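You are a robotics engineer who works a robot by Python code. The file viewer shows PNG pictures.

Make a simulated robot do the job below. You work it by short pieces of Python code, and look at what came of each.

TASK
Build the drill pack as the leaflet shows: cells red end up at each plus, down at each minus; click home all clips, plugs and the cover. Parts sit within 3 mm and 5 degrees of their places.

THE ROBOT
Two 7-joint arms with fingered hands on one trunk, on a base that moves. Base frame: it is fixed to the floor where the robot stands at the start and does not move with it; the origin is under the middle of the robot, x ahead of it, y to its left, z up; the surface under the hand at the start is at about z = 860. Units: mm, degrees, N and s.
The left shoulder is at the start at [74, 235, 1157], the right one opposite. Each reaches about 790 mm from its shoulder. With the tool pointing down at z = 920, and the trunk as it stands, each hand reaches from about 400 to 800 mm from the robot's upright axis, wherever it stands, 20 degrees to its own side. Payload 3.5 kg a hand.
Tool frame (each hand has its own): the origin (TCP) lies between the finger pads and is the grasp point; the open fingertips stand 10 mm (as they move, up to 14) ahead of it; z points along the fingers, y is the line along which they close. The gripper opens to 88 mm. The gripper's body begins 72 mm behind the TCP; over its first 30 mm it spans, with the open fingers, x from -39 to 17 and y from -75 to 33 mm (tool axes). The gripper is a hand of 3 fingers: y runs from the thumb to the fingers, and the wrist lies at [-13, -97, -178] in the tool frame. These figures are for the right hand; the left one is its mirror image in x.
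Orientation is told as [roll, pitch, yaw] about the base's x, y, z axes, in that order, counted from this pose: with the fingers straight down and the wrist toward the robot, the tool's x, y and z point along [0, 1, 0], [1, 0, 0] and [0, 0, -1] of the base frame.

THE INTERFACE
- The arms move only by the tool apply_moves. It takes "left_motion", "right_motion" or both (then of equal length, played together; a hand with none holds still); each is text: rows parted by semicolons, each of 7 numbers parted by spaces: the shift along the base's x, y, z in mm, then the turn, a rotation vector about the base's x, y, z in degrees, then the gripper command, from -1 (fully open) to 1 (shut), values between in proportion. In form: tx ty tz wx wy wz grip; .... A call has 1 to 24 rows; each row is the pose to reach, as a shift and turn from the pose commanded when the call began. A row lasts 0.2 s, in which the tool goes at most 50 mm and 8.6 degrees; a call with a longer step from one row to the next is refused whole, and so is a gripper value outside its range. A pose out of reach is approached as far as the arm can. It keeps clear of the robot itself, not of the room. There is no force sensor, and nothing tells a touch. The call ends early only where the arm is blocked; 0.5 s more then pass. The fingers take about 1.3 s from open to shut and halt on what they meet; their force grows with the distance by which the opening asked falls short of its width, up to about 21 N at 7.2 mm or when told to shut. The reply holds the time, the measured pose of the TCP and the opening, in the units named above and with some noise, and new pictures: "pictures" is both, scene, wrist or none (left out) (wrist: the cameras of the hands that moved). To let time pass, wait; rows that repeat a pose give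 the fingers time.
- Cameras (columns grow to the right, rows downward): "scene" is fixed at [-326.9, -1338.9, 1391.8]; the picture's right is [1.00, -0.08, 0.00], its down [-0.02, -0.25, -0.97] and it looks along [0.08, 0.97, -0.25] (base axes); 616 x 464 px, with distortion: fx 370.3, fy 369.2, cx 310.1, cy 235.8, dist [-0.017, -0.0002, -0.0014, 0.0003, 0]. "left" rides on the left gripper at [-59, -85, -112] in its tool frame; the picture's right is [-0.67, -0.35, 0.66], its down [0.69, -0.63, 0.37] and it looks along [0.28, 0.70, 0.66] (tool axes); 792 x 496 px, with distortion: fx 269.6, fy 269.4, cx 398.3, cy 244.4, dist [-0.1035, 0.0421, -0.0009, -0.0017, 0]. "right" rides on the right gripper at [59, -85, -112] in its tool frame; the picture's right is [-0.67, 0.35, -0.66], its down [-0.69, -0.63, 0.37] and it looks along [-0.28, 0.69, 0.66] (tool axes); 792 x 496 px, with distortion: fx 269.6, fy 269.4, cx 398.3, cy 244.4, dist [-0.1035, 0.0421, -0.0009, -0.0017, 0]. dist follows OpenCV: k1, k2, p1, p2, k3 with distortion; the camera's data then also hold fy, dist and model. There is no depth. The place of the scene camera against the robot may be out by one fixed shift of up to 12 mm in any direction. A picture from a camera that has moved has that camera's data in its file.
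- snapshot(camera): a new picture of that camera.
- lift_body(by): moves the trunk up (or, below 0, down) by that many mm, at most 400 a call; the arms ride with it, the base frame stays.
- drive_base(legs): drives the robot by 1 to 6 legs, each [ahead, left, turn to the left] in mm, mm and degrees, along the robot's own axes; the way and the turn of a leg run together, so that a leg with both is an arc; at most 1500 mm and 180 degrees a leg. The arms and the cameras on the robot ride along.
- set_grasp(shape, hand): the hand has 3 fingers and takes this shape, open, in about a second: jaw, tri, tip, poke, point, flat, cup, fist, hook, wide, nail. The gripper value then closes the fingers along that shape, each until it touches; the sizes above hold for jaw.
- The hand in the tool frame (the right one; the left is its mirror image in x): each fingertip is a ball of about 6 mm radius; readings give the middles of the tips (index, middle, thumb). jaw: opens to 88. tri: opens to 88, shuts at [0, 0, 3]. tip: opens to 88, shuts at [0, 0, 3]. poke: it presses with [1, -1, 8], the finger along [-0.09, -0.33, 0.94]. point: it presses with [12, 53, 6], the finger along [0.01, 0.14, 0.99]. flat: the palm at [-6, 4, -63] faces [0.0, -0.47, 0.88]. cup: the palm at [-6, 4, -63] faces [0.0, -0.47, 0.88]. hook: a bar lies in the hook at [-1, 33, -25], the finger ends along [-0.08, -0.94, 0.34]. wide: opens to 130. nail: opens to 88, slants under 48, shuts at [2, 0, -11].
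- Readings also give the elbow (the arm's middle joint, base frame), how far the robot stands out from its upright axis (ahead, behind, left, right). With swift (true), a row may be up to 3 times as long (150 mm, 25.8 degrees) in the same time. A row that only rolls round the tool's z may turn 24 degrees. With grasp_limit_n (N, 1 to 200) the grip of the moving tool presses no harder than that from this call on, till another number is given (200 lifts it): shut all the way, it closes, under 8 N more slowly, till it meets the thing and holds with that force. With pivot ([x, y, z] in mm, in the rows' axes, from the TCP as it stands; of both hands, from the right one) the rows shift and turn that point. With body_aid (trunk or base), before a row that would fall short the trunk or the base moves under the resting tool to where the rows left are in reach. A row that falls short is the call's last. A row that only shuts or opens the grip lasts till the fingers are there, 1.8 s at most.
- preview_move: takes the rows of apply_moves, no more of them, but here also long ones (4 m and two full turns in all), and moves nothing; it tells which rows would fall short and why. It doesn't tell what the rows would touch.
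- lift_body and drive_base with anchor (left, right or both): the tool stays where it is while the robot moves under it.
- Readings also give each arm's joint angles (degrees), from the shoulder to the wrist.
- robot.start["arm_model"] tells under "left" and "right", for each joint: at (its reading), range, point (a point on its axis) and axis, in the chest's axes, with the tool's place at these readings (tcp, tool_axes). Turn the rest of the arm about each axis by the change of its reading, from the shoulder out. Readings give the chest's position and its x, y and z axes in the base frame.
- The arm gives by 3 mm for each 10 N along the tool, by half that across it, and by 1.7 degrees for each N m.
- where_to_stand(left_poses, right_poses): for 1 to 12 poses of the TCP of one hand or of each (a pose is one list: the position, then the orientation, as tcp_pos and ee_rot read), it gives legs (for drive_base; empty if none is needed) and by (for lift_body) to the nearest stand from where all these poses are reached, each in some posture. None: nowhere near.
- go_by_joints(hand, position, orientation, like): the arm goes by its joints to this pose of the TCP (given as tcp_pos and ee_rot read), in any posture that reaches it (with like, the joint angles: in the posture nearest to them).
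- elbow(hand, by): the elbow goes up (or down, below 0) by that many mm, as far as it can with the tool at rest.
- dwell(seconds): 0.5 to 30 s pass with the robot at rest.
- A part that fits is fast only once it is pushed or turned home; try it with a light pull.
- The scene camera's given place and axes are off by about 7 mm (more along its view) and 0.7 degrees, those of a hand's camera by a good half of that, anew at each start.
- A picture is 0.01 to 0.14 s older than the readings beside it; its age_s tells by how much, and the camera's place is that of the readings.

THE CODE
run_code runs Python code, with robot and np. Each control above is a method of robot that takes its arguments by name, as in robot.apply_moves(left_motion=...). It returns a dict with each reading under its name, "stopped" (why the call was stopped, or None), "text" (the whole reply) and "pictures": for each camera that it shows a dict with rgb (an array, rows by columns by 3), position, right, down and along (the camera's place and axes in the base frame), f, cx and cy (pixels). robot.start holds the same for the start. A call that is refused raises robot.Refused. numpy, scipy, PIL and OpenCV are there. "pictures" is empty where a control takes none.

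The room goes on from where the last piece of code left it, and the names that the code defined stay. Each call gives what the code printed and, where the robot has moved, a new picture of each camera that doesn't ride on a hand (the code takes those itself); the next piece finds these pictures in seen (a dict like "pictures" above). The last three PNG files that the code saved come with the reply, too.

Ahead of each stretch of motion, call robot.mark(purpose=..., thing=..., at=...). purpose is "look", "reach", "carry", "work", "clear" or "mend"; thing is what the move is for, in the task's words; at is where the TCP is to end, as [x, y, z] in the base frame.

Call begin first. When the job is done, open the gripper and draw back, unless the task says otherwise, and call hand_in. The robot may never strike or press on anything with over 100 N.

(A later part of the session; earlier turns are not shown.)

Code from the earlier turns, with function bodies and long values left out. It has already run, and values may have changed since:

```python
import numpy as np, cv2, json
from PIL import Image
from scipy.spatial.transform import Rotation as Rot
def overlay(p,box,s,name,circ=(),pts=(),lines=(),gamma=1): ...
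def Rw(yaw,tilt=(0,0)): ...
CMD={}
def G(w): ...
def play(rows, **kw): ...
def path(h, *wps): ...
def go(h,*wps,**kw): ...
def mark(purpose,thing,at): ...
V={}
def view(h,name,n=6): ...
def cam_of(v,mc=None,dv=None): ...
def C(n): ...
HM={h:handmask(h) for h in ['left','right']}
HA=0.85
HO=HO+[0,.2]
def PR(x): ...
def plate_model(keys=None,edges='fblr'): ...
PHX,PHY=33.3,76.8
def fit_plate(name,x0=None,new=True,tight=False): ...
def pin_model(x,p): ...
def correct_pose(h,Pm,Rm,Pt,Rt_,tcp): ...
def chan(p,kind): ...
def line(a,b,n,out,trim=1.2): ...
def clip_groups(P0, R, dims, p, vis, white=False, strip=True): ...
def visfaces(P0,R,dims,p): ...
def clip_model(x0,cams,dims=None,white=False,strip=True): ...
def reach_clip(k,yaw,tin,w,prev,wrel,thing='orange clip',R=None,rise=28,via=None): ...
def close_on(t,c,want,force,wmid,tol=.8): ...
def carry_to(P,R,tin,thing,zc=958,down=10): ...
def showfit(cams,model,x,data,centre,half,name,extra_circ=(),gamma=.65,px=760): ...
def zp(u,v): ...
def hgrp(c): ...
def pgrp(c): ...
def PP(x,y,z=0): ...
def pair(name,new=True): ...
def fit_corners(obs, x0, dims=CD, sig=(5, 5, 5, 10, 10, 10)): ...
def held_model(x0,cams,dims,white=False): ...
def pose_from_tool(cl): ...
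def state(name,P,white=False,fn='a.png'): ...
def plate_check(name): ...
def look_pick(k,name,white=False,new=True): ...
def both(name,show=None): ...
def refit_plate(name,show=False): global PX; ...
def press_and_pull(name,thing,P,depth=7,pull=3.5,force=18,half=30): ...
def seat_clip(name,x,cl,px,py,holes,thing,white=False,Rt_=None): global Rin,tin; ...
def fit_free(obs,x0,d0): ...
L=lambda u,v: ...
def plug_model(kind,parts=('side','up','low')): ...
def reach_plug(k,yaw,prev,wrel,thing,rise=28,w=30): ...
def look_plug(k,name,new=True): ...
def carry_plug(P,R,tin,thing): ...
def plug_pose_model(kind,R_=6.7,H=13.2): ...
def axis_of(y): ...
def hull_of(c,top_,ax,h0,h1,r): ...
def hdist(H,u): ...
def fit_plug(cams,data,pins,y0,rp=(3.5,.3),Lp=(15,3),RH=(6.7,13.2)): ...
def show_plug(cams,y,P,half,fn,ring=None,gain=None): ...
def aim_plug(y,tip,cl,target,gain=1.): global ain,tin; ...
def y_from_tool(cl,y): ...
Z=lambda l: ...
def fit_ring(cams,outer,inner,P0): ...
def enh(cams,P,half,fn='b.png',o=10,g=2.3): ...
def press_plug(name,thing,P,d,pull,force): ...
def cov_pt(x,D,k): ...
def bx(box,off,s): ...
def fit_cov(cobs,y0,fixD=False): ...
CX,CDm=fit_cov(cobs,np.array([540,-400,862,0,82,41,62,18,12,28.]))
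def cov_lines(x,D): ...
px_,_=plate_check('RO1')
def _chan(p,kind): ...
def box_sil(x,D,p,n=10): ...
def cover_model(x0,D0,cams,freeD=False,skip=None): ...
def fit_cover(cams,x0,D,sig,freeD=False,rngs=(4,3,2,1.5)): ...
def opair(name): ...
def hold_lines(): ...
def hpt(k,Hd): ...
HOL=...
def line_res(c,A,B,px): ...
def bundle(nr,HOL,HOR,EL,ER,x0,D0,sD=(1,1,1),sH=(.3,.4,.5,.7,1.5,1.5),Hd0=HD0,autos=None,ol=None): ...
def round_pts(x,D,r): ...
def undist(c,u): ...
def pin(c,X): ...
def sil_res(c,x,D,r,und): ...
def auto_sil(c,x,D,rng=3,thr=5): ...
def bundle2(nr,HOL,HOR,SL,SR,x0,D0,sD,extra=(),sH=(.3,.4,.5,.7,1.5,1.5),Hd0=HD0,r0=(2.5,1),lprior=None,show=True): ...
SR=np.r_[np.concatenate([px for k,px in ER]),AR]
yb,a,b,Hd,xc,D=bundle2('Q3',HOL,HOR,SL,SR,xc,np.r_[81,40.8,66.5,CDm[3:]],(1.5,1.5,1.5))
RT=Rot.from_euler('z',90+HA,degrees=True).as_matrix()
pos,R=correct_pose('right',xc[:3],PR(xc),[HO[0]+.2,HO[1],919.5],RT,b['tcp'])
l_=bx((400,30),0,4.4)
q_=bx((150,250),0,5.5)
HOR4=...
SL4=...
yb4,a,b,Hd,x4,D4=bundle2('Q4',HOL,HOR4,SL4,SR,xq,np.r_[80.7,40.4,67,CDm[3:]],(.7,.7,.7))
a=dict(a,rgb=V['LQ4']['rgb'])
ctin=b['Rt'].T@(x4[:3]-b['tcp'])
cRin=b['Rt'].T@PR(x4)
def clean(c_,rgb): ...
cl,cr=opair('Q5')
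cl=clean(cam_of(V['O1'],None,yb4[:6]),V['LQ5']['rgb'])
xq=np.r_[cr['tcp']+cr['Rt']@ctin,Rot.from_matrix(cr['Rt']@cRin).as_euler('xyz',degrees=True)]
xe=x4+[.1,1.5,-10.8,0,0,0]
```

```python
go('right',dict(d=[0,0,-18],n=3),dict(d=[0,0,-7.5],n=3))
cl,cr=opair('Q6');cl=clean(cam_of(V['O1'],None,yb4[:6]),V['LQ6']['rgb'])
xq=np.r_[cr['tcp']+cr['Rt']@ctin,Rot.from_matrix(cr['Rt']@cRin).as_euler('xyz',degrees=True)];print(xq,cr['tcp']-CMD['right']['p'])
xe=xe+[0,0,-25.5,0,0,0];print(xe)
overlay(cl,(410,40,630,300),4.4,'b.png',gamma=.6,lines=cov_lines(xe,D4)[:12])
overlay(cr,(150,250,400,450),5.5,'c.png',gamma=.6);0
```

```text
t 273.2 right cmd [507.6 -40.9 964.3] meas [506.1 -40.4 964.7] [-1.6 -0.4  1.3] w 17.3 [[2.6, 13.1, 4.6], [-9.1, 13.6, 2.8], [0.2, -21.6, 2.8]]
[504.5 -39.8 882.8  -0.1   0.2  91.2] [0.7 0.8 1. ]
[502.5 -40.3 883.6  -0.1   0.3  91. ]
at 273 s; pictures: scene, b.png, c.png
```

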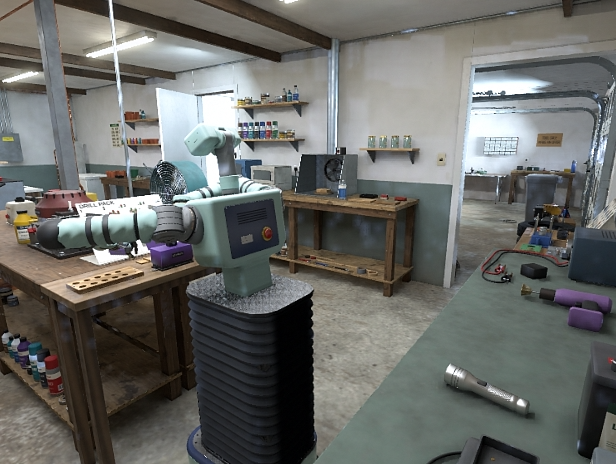

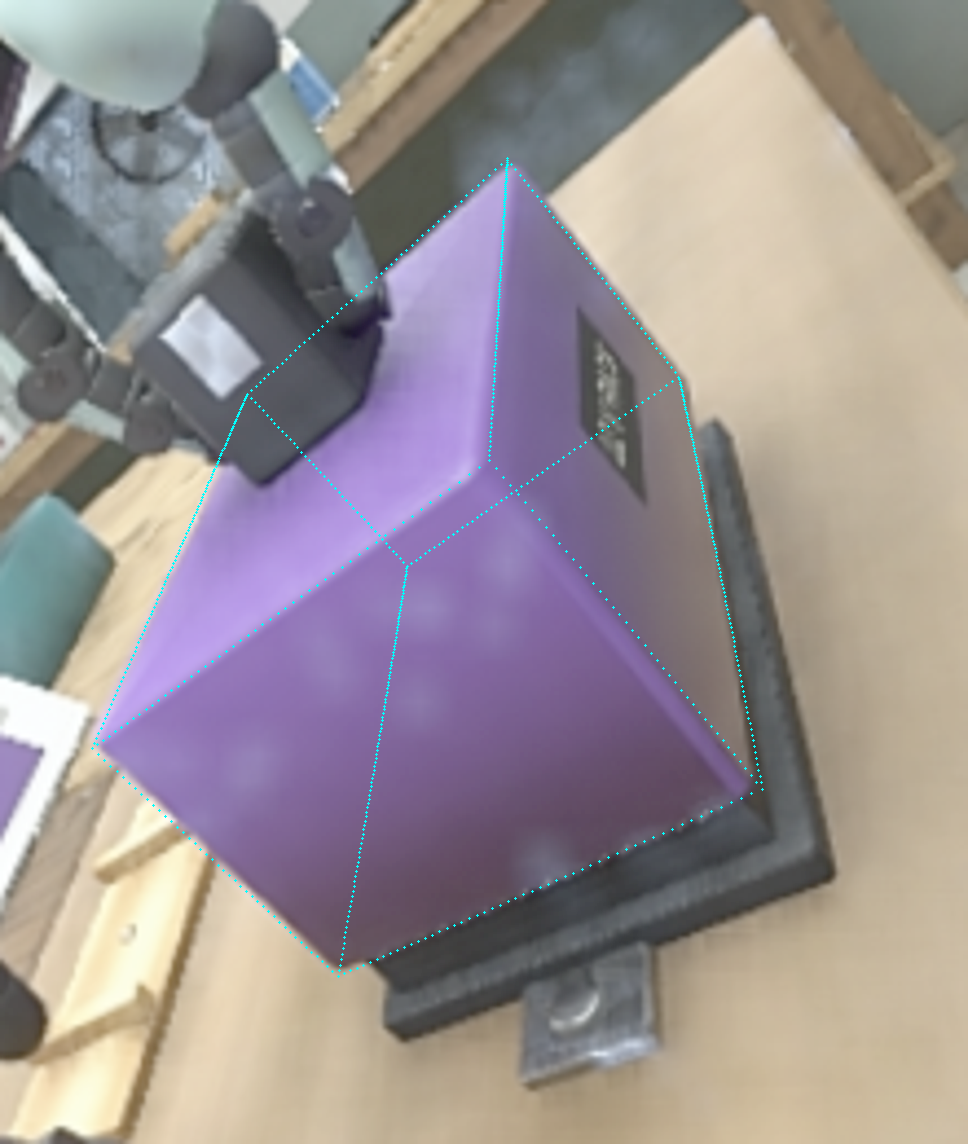

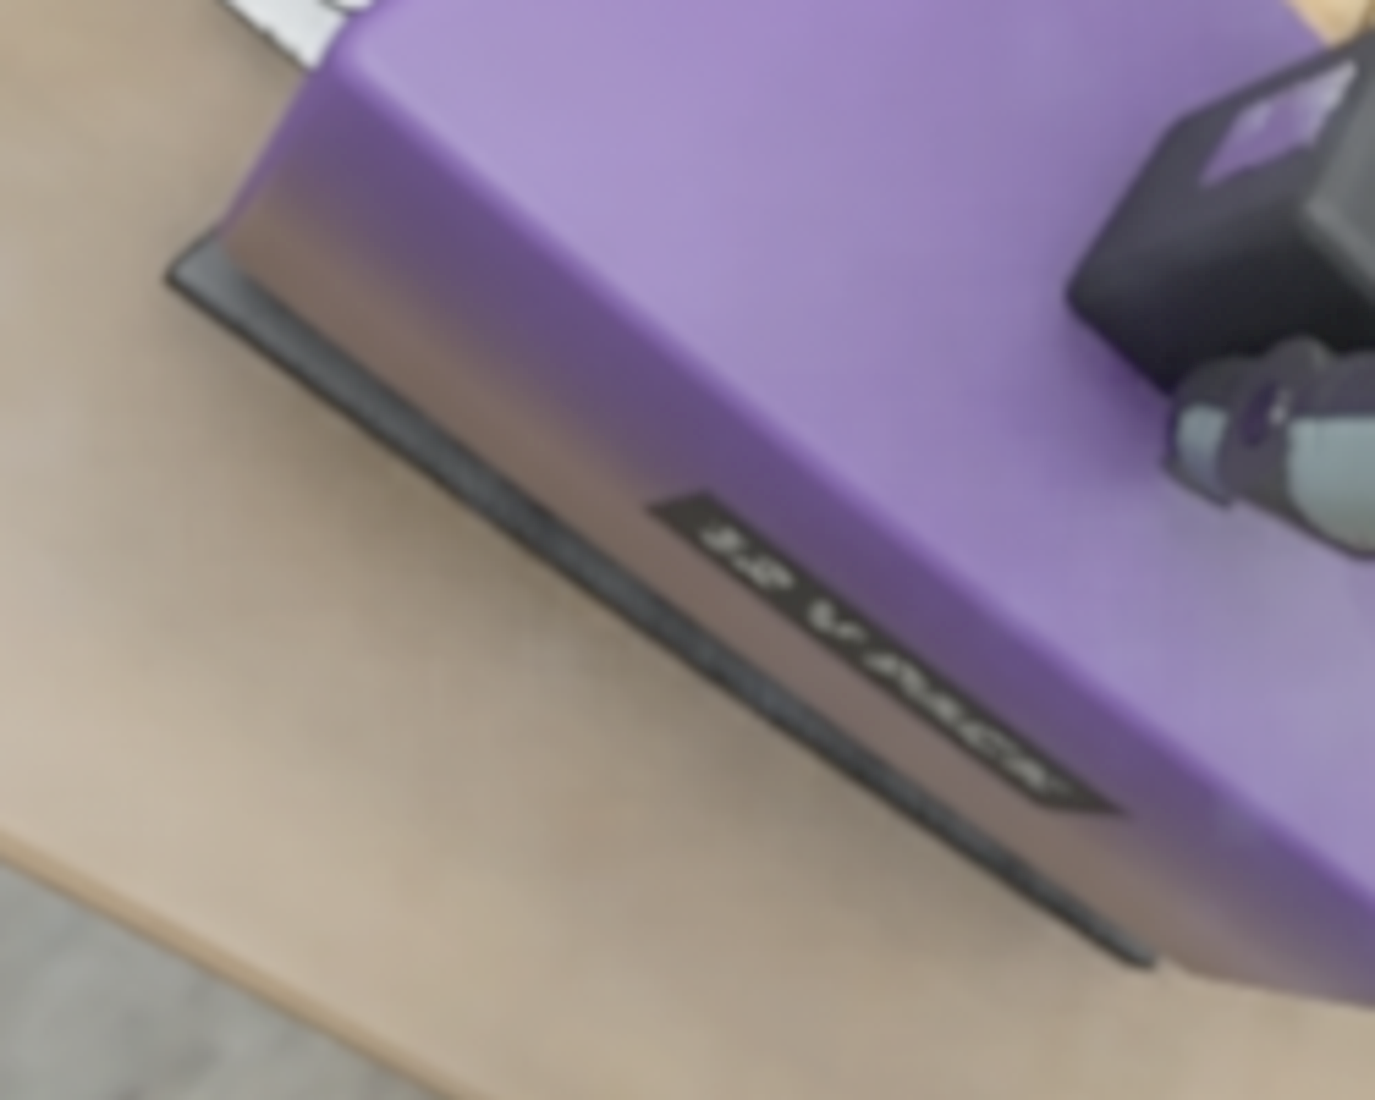

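```python
l_=bx((410,40),0,4.4)
HOR6=[(('B',-1,1),q_(161,277)),(('B',-1,-1),q_(1143,972))]
SL6=np.array([l_(*q) for q in[(692,400),(708,500),(728,620),(748,750),(700,815),(600,858),(500,905),(380,958),(545,200),(610,283),(670,360),(300,935),(210,855),(130,778),(120,700),(170,585),(210,485),(410,255),(470,200)]])
def right_auto(cr,xq,rng=5):
    A=auto_sil(cr,xq,D4,rng);A=A[HM['right'][A[:,1].astype(int),A[:,0].astype(int)]==0];return A[abs(sil_res(cr,xq,D4,2.8,undist(cr,A)))<rng]
SR6=np.r_[[q_(*q) for q in[(250,278),(400,398),(600,553),(800,700),(1000,850),(1150,955),(235,205),(275,135),(315,70),(1220,977),(1360,1005)]],right_auto(cr,xq)]
yb6,a,b,Hd,x6,D6=bundle2('Q6',HOL,HOR6,SL6,SR6,xe,D4,(.3,.3,.3),r0=(2.8,.2),Hd0=Hd,sH=(.2,.2,.2,.2,.3,.3))
print('in tool',b['Rt'].T@(x6[:3]-b['tcp']),b['tcp']-CMD['right']['p'],'offset',x6[:2]-HO,[cov_pt(x6,D6,('b',su,sv)).round(1) for su in(1,-1) for sv in(1,-1)])
overlay(clean(a,V['LQ6']['rgb']),(480,110,620,290),6,'a.png',gamma=.55);0
```

```text
dv [-0.31, 2.0, 3.16, -0.02, 0.09, -0.14, -1.74, -0.01, -0.45, -0.0, 0.07, -0.21] 
holder [35.67, 76.78, 40.52, 82.14, 869.64, 862.58] 
cover [502.0, -39.95, 883.02, 0.4, -0.26, 90.2] [0.3, 0.39, 0.4, 0.3, 0.21, 0.16] [80.42, 40.19, 67.42] 2.92
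[ 0.4 -0.1  0.2  0.  -0.4 -1.2 -0.2 -0.   0.9  0.5 -0.9 -0.6 -0.3 -0.1  0.3 -0.4  0.4  0.3 -0.6  0.8 -0.3  0.3]
[-0.   0.2 -0.5  0.2]
[ 0.2 -0.2 -0.2 -0.3 -0.1 -0.4  0.2  0.2  0.4  0.  -0.2 -0.1  0.4 -0.1 -0.8 -0.1  1.1 -0.   0. ]
[-0.2  0.3  0.6  0.3  1.2  1.2 -1.3 -0.9 -1.1 -1.2 -0.4 -0.2 -0.2 -0.1  0.1  0.1  0.   0.2  0.2  0.2  0.2  0.3  0.3  0.2  0.3  0.4  0.1 -0.2  0.2  0.1  0.1
 -0.  -0.1 -0.2  0.4  0.   0.  -0.1 -0.2 -0.1 -0.1 -0.4 -0.  -0.3  0.1  0.2  0.3  0.1]
in tool [ 2.5 -5.2 81.7] [-1.   0.8  0.5] offset [-0.4  0.2] [array([461.5,  40.3, 883.7]), array([541.9,  40.6, 883.1]), array([ 462.1, -120.5,  882.9]), array([ 542.5, -120.2,  882.4])]
at 273 s; pictures: a.png
```

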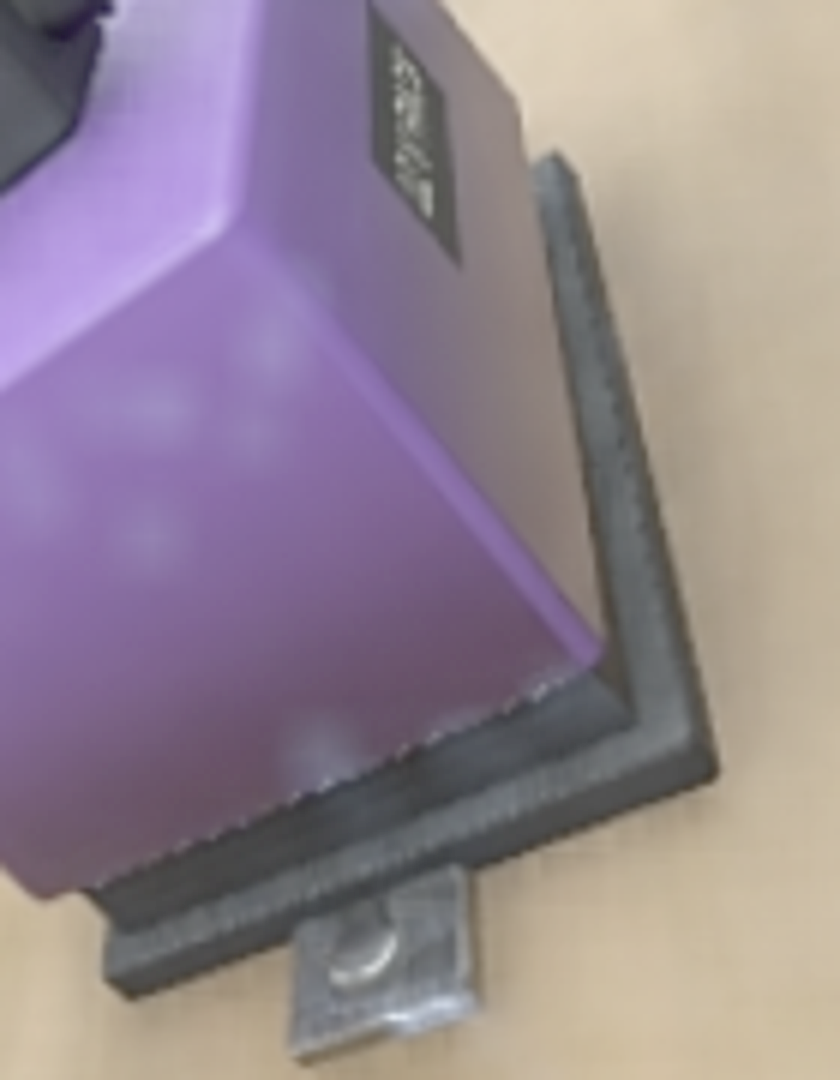

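```python
ctin=b['Rt'].T@(x6[:3]-b['tcp']);cRin=b['Rt'].T@PR(x6)
go('right',dict(d=[0,0,-13],R=Rot.from_euler('z',-.3,degrees=True)*CMD['right']['R'],n=4))
cl,cr=opair('Q7');cl=clean(cam_of(V['O1'],None,yb6[:6]),V['LQ7']['rgb'])
xq=np.r_[cr['tcp']+cr['Rt']@ctin,Rot.from_matrix(cr['Rt']@cRin).as_euler('xyz',degrees=True)];print(xq,cr['tcp']-CMD['right']['p'])
xs=np.array([HO[0],HO[1],869.6,0,0,90+HA])
overlay(cl,(420,50,630,300),4.6,'b.png',gamma=.6,lines=cov_lines(xs,D4)[:12])
overlay(cl,(480,110,620,290),6,'a.png',gamma=.55)
overlay(cr,(150,250,400,450),4,'c.png',gamma=.6);0
```

```text
t 274.2 right cmd [507.6 -40.9 951.3] meas [506.7 -41.  953.4] [-1.6 -0.5  0.9] w 17.3 [[2.6, 13.1, 4.6], [-9.1, 13.6, 2.8], [0.2, -21.6, 2.8]]
[502.3 -40.4 872.9   0.4  -0.2  89.9] [-0.8  0.4  3.5]
at 274 s; pictures: scene, b.png, a.png, c.png
```

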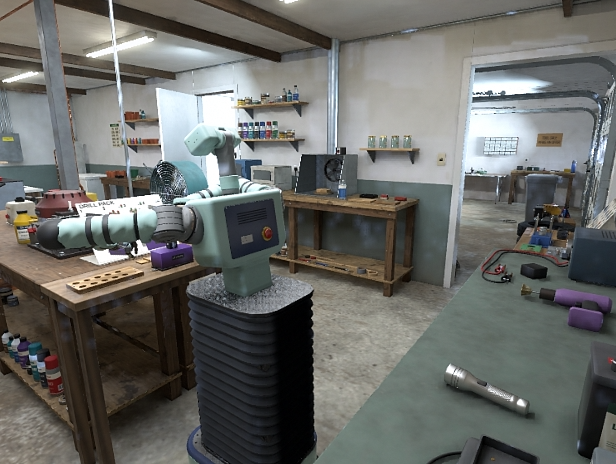

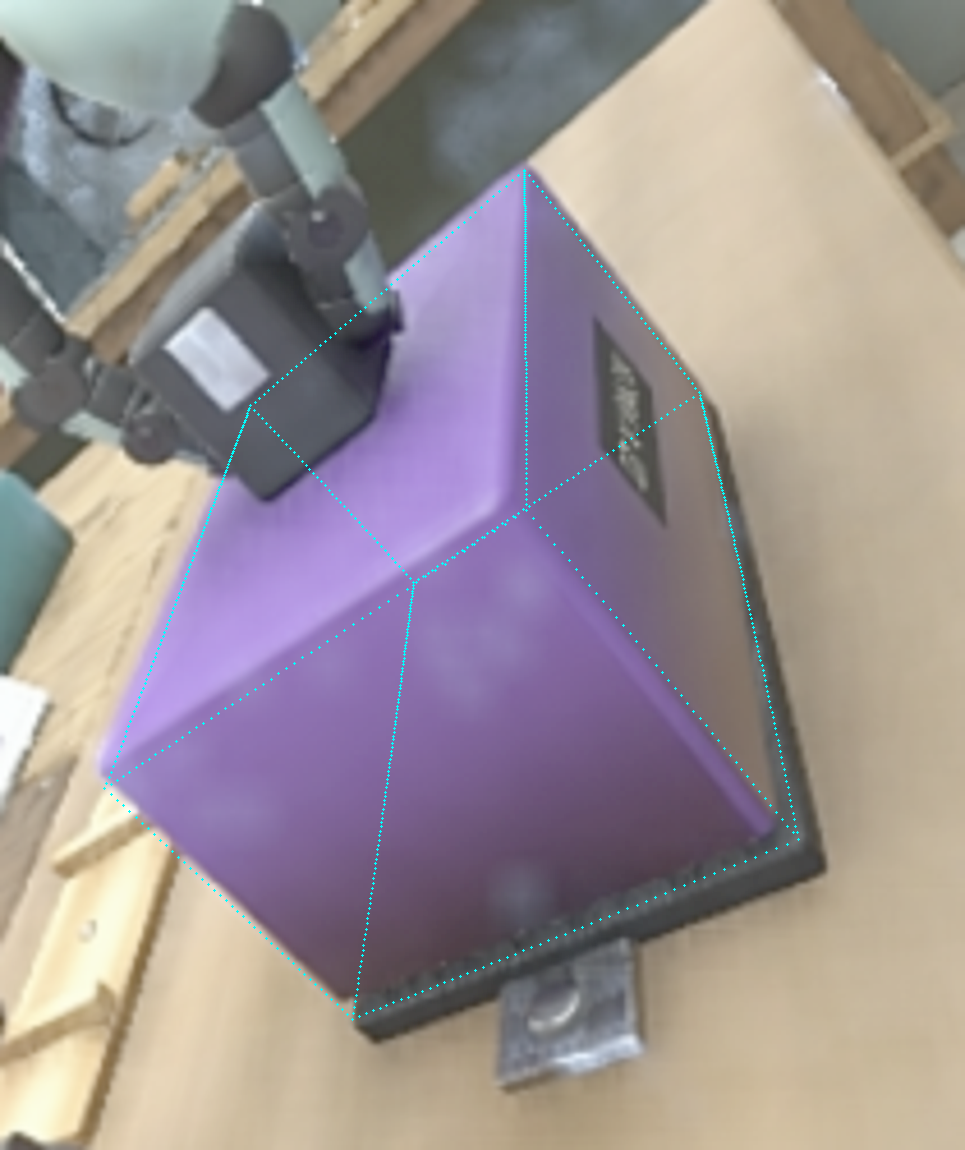

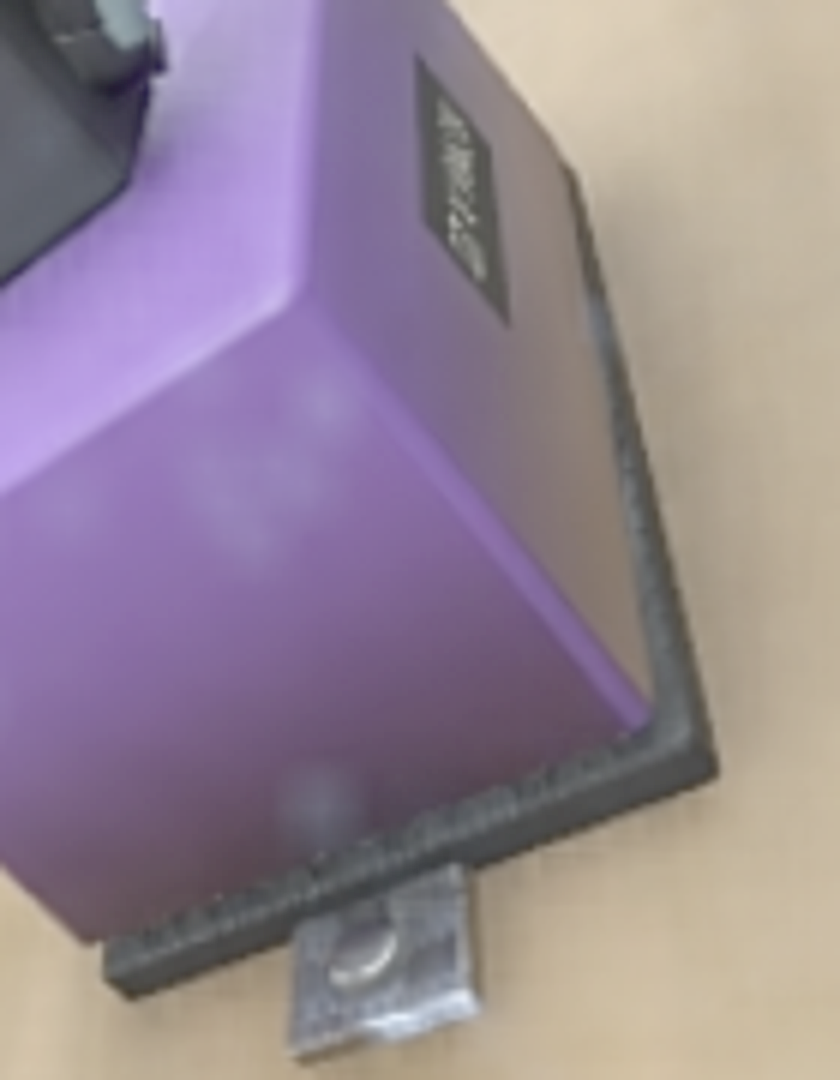

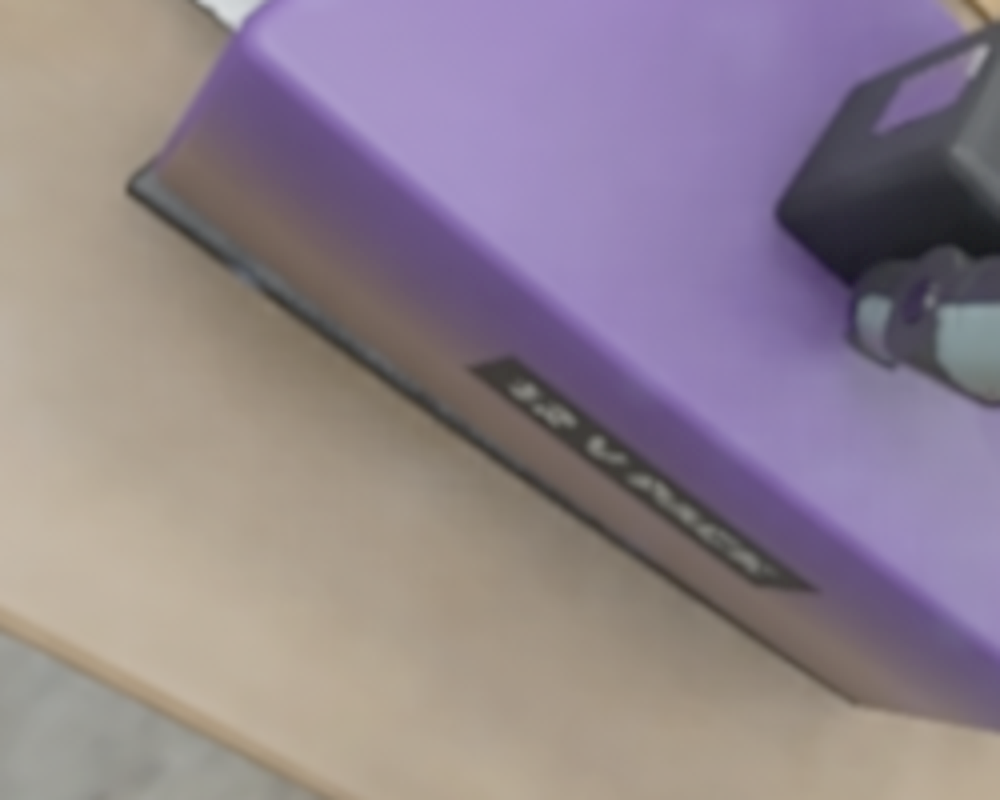

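```python
mark('work','cover',CMD['right']['p']-[0,0,3])
go('right',dict(d=[0,0,-9],R=Rot.from_euler('z',.7,degrees=True)*CMD['right']['R'],n=4),grasp_limit_n=200)
cl,cr=opair('Q8');cl=clean(cam_of(V['O1'],None,yb6[:6]),V['LQ8']['rgb'])
xq=np.r_[cr['tcp']+cr['Rt']@ctin,Rot.from_matrix(cr['Rt']@cRin).as_euler('xyz',degrees=True)];print(xq,cr['tcp']-CMD['right']['p'])
overlay(cl,(420,50,630,300),4.6,'b.png',gamma=.6,lines=cov_lines(xs,D4)[:12])
overlay(cl,(480,110,620,290),6,'a.png',gamma=.55)
overlay(cr,(150,250,400,450),4,'c.png',gamma=.6);0
```

```text
t 275.2 right cmd [507.6 -40.9 942.3] meas [506.3 -39.5 951.4] [-1.5 -0.6  1.4] w 18.0 [[2.7, 14.5, 4.4], [-9.9, 14.3, 1.9], [0.2, -21.6, 2.8]]
[503.2 -39.1 869.2   0.3  -0.4  90.5] [-0.1  1.5  8.7]
at 275 s; pictures: scene, b.png, a.png, c.png
```

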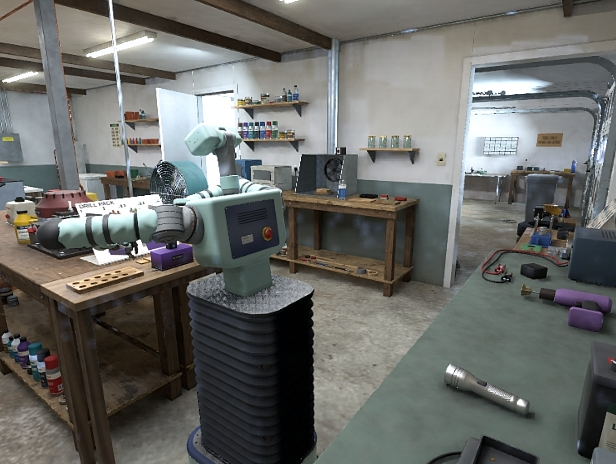

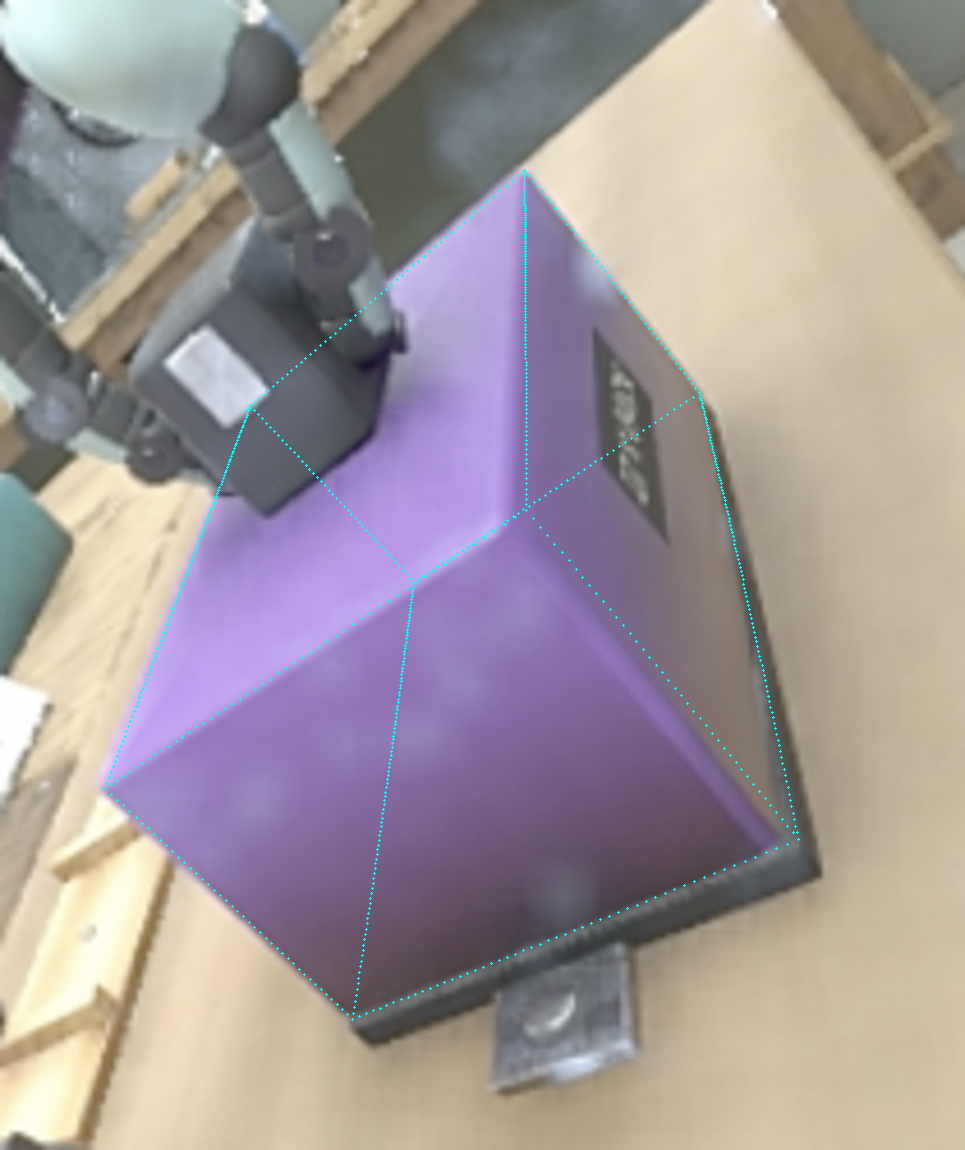

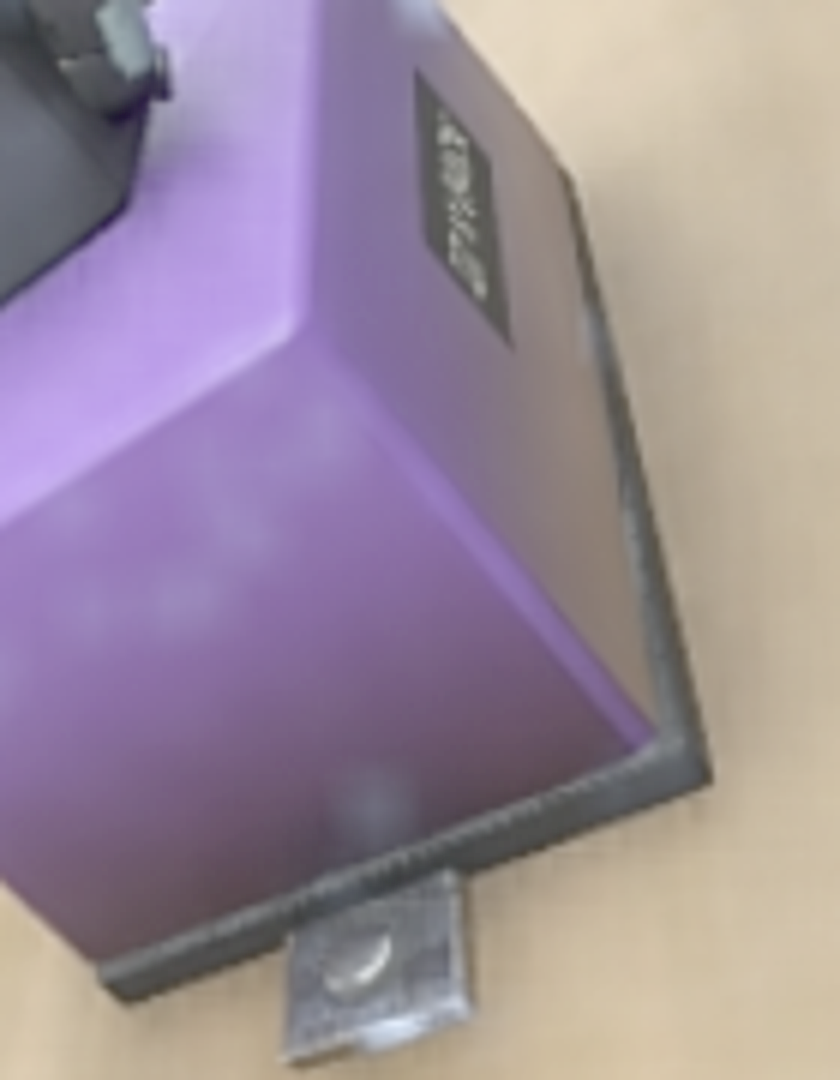

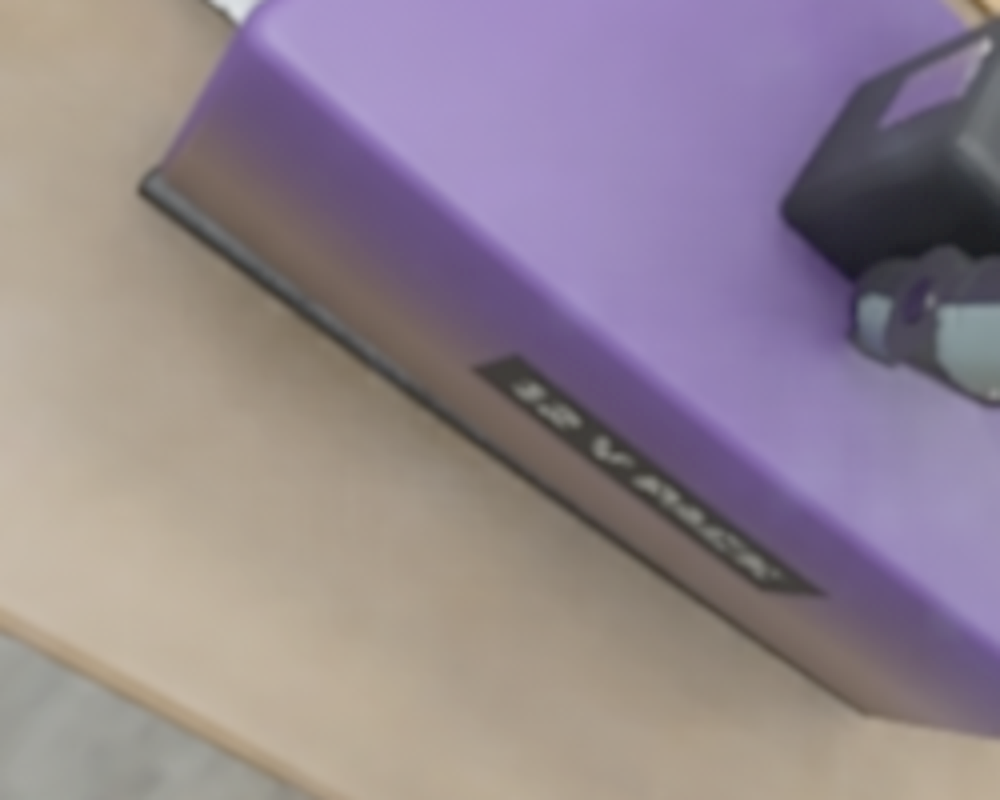

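```python
go('right',dict(d=[0,0,11],n=4))
cl,cr=opair('Q9');cl=clean(cam_of(V['O1'],None,yb6[:6]),V['LQ9']['rgb'])
print(cr['tcp'],cr['tcp']-CMD['right']['p'])
ims=[overlay(clean(cl,V[n]['rgb']),(470,130,620,295),3.6,None,gamma=.55,lines=cov_lines(xs,D4)[:3]) for n in('LQ7','LQ8','LQ9')]
Image.fromarray(np.hstack(ims)).save('a.png')
overlay(cr,(150,250,400,450),4,'c.png',gamma=.6)
def shift(n1,n2,box):
    A=[cv2.cvtColor(V[n]['rgb'],cv2.COLOR_RGB2GRAY)[box[1]:box[3],box[0]:box[2]].astype(np.float32) for n in(n1,n2)]
    W=np.eye(2,3,dtype=np.float32);_,W=cv2.findTransformECC(A[0],A[1],W,cv2.MOTION_TRANSLATION,(3,100,1e-6),None,1);return W[:,2].round(2)
for n in('LQ7','LQ8','LQ9'): print(n,'tab',shift('LQ6',n,(523,262,565,292)),'rest',shift('LQ6',n,(420,230,448,290)),'tray',shift('LQ6',n,(470,335,590,390)),'label vs Q8',shift('LQ8',n,(544,116,570,170)))
```

```text
t 276.4 right cmd [507.6 -40.9 953.3] meas [507.  -38.7 952.3] [-1.6 -0.2  1.4] w 17.9 [[2.7, 14.5, 4.4], [-9.5, 13.7, 2.5], [0.6, -21.6, 2.3]]
[507.  -39.1 953.2] [-0.6  1.8 -0.1]
LQ7 tab [-0.1  0.1] rest [0.1 0. ] tray [-0.1 -0.1] label vs Q8 [ 0.  -2.3]
LQ8 tab [-1.2  1.2] rest [-0.3  0.6] tray [-1.6  0.9] label vs Q8 [-0.  0.]
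LQ9 tab [ 0.4 -0.2] rest [ 0.3 -0.3] tray [ 0.5 -1. ] label vs Q8 [ 1.2 -1.5]
at 276 s; pictures: scene, a.png, c.png
```

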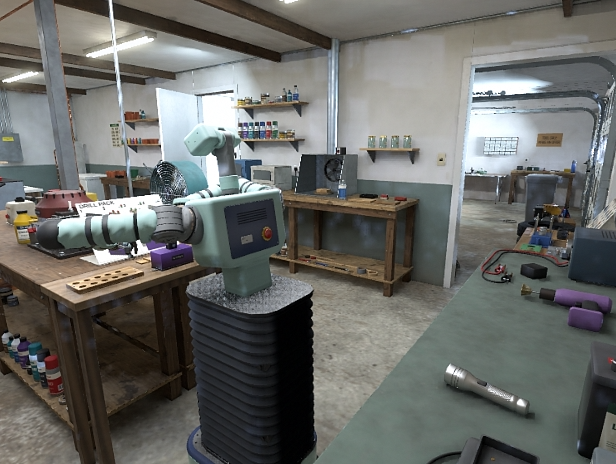

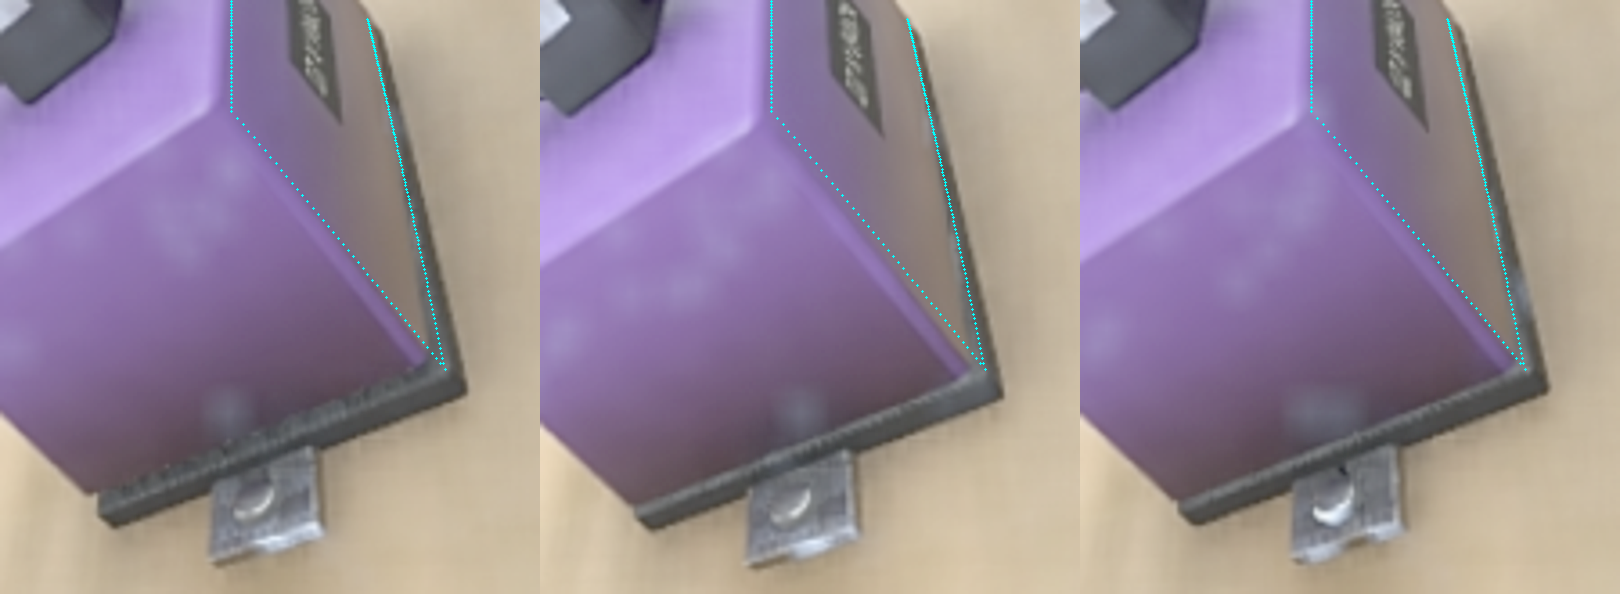

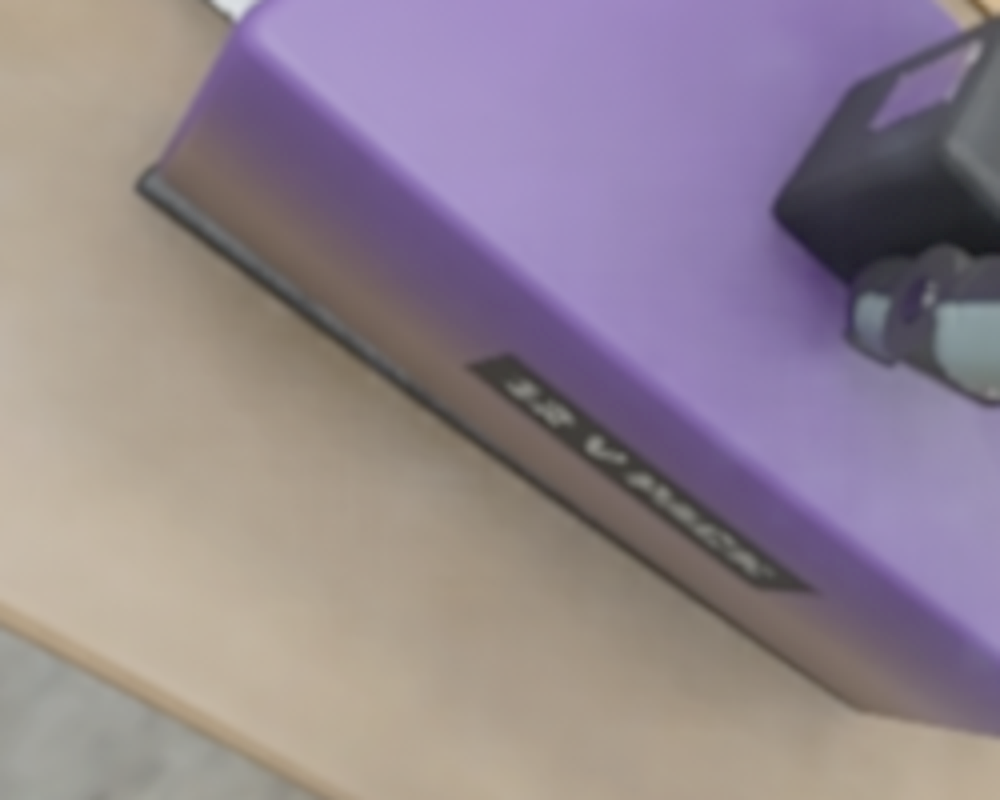

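```python
p0=CMD['right']['p'];endR=np.array([462,-135,1025.])
mark('clear','cover',endR)
go('right',dict(d=[0,0,-2.5],n=1),dict(w=50,n=1))
p0=CMD['right']['p'];l0=CMD['left']['p']
rr=path('right',dict(d=[0,0,14],n=1),dict(d=[0,0,28],w=60,n=1),dict(p=p0+[-12,-22,64],w=70,n=1),dict(p=endR,R=Rw(0),w=88,n=3))
ll=path('left',dict(p=l0+[-32,42,42],w=88,n=6))
play({'right':rr,'left':ll})
view('right','F1',10);view('left','LF1',10)
Image.fromarray(V['F1']['rgb']).resize((1584,992),Image.BICUBIC).save('a.png')
Image.fromarray(V['LF1']['rgb']).resize((1584,992),Image.BICUBIC).save('b.png')
showfit([C('LF1'),C('F1')],None,None,None,[HO[0]-10,HO[1],900],85,'c.png',px=800,gamma=.6)
```

```text
t 278.0 right cmd [507.6 -40.9 950.8] meas [506.3 -41.2 951.9] [-1.6 -0.3  1.3] w 48.5 [[5.2, 31.2, 2.8], [-9.2, 30.3, 2.8], [-0.1, -32.2, 2.8]]
t 280.2 right cmd [ 462. -135. 1025.] meas [ 458.7 -134.1 1026.7] [ 0.3 -0.1 -0.1] w 87.9 [[5.1, 50.3, 2.2], [-10.4, 48.8, 2.8], [0.9, -50.0, 1.6]]
t 280.2 left cmd [496. 160. 982.] meas [494.  158.7 983.9] [  0.  -28.1 -57.9] w 84.3 [[-0.1, 47.3, 3.4], [6.9, -3.0, -39.8], [0.5, -51.1, 1.9]]
at 280 s; pictures: scene, a.png, b.png, c.png
```

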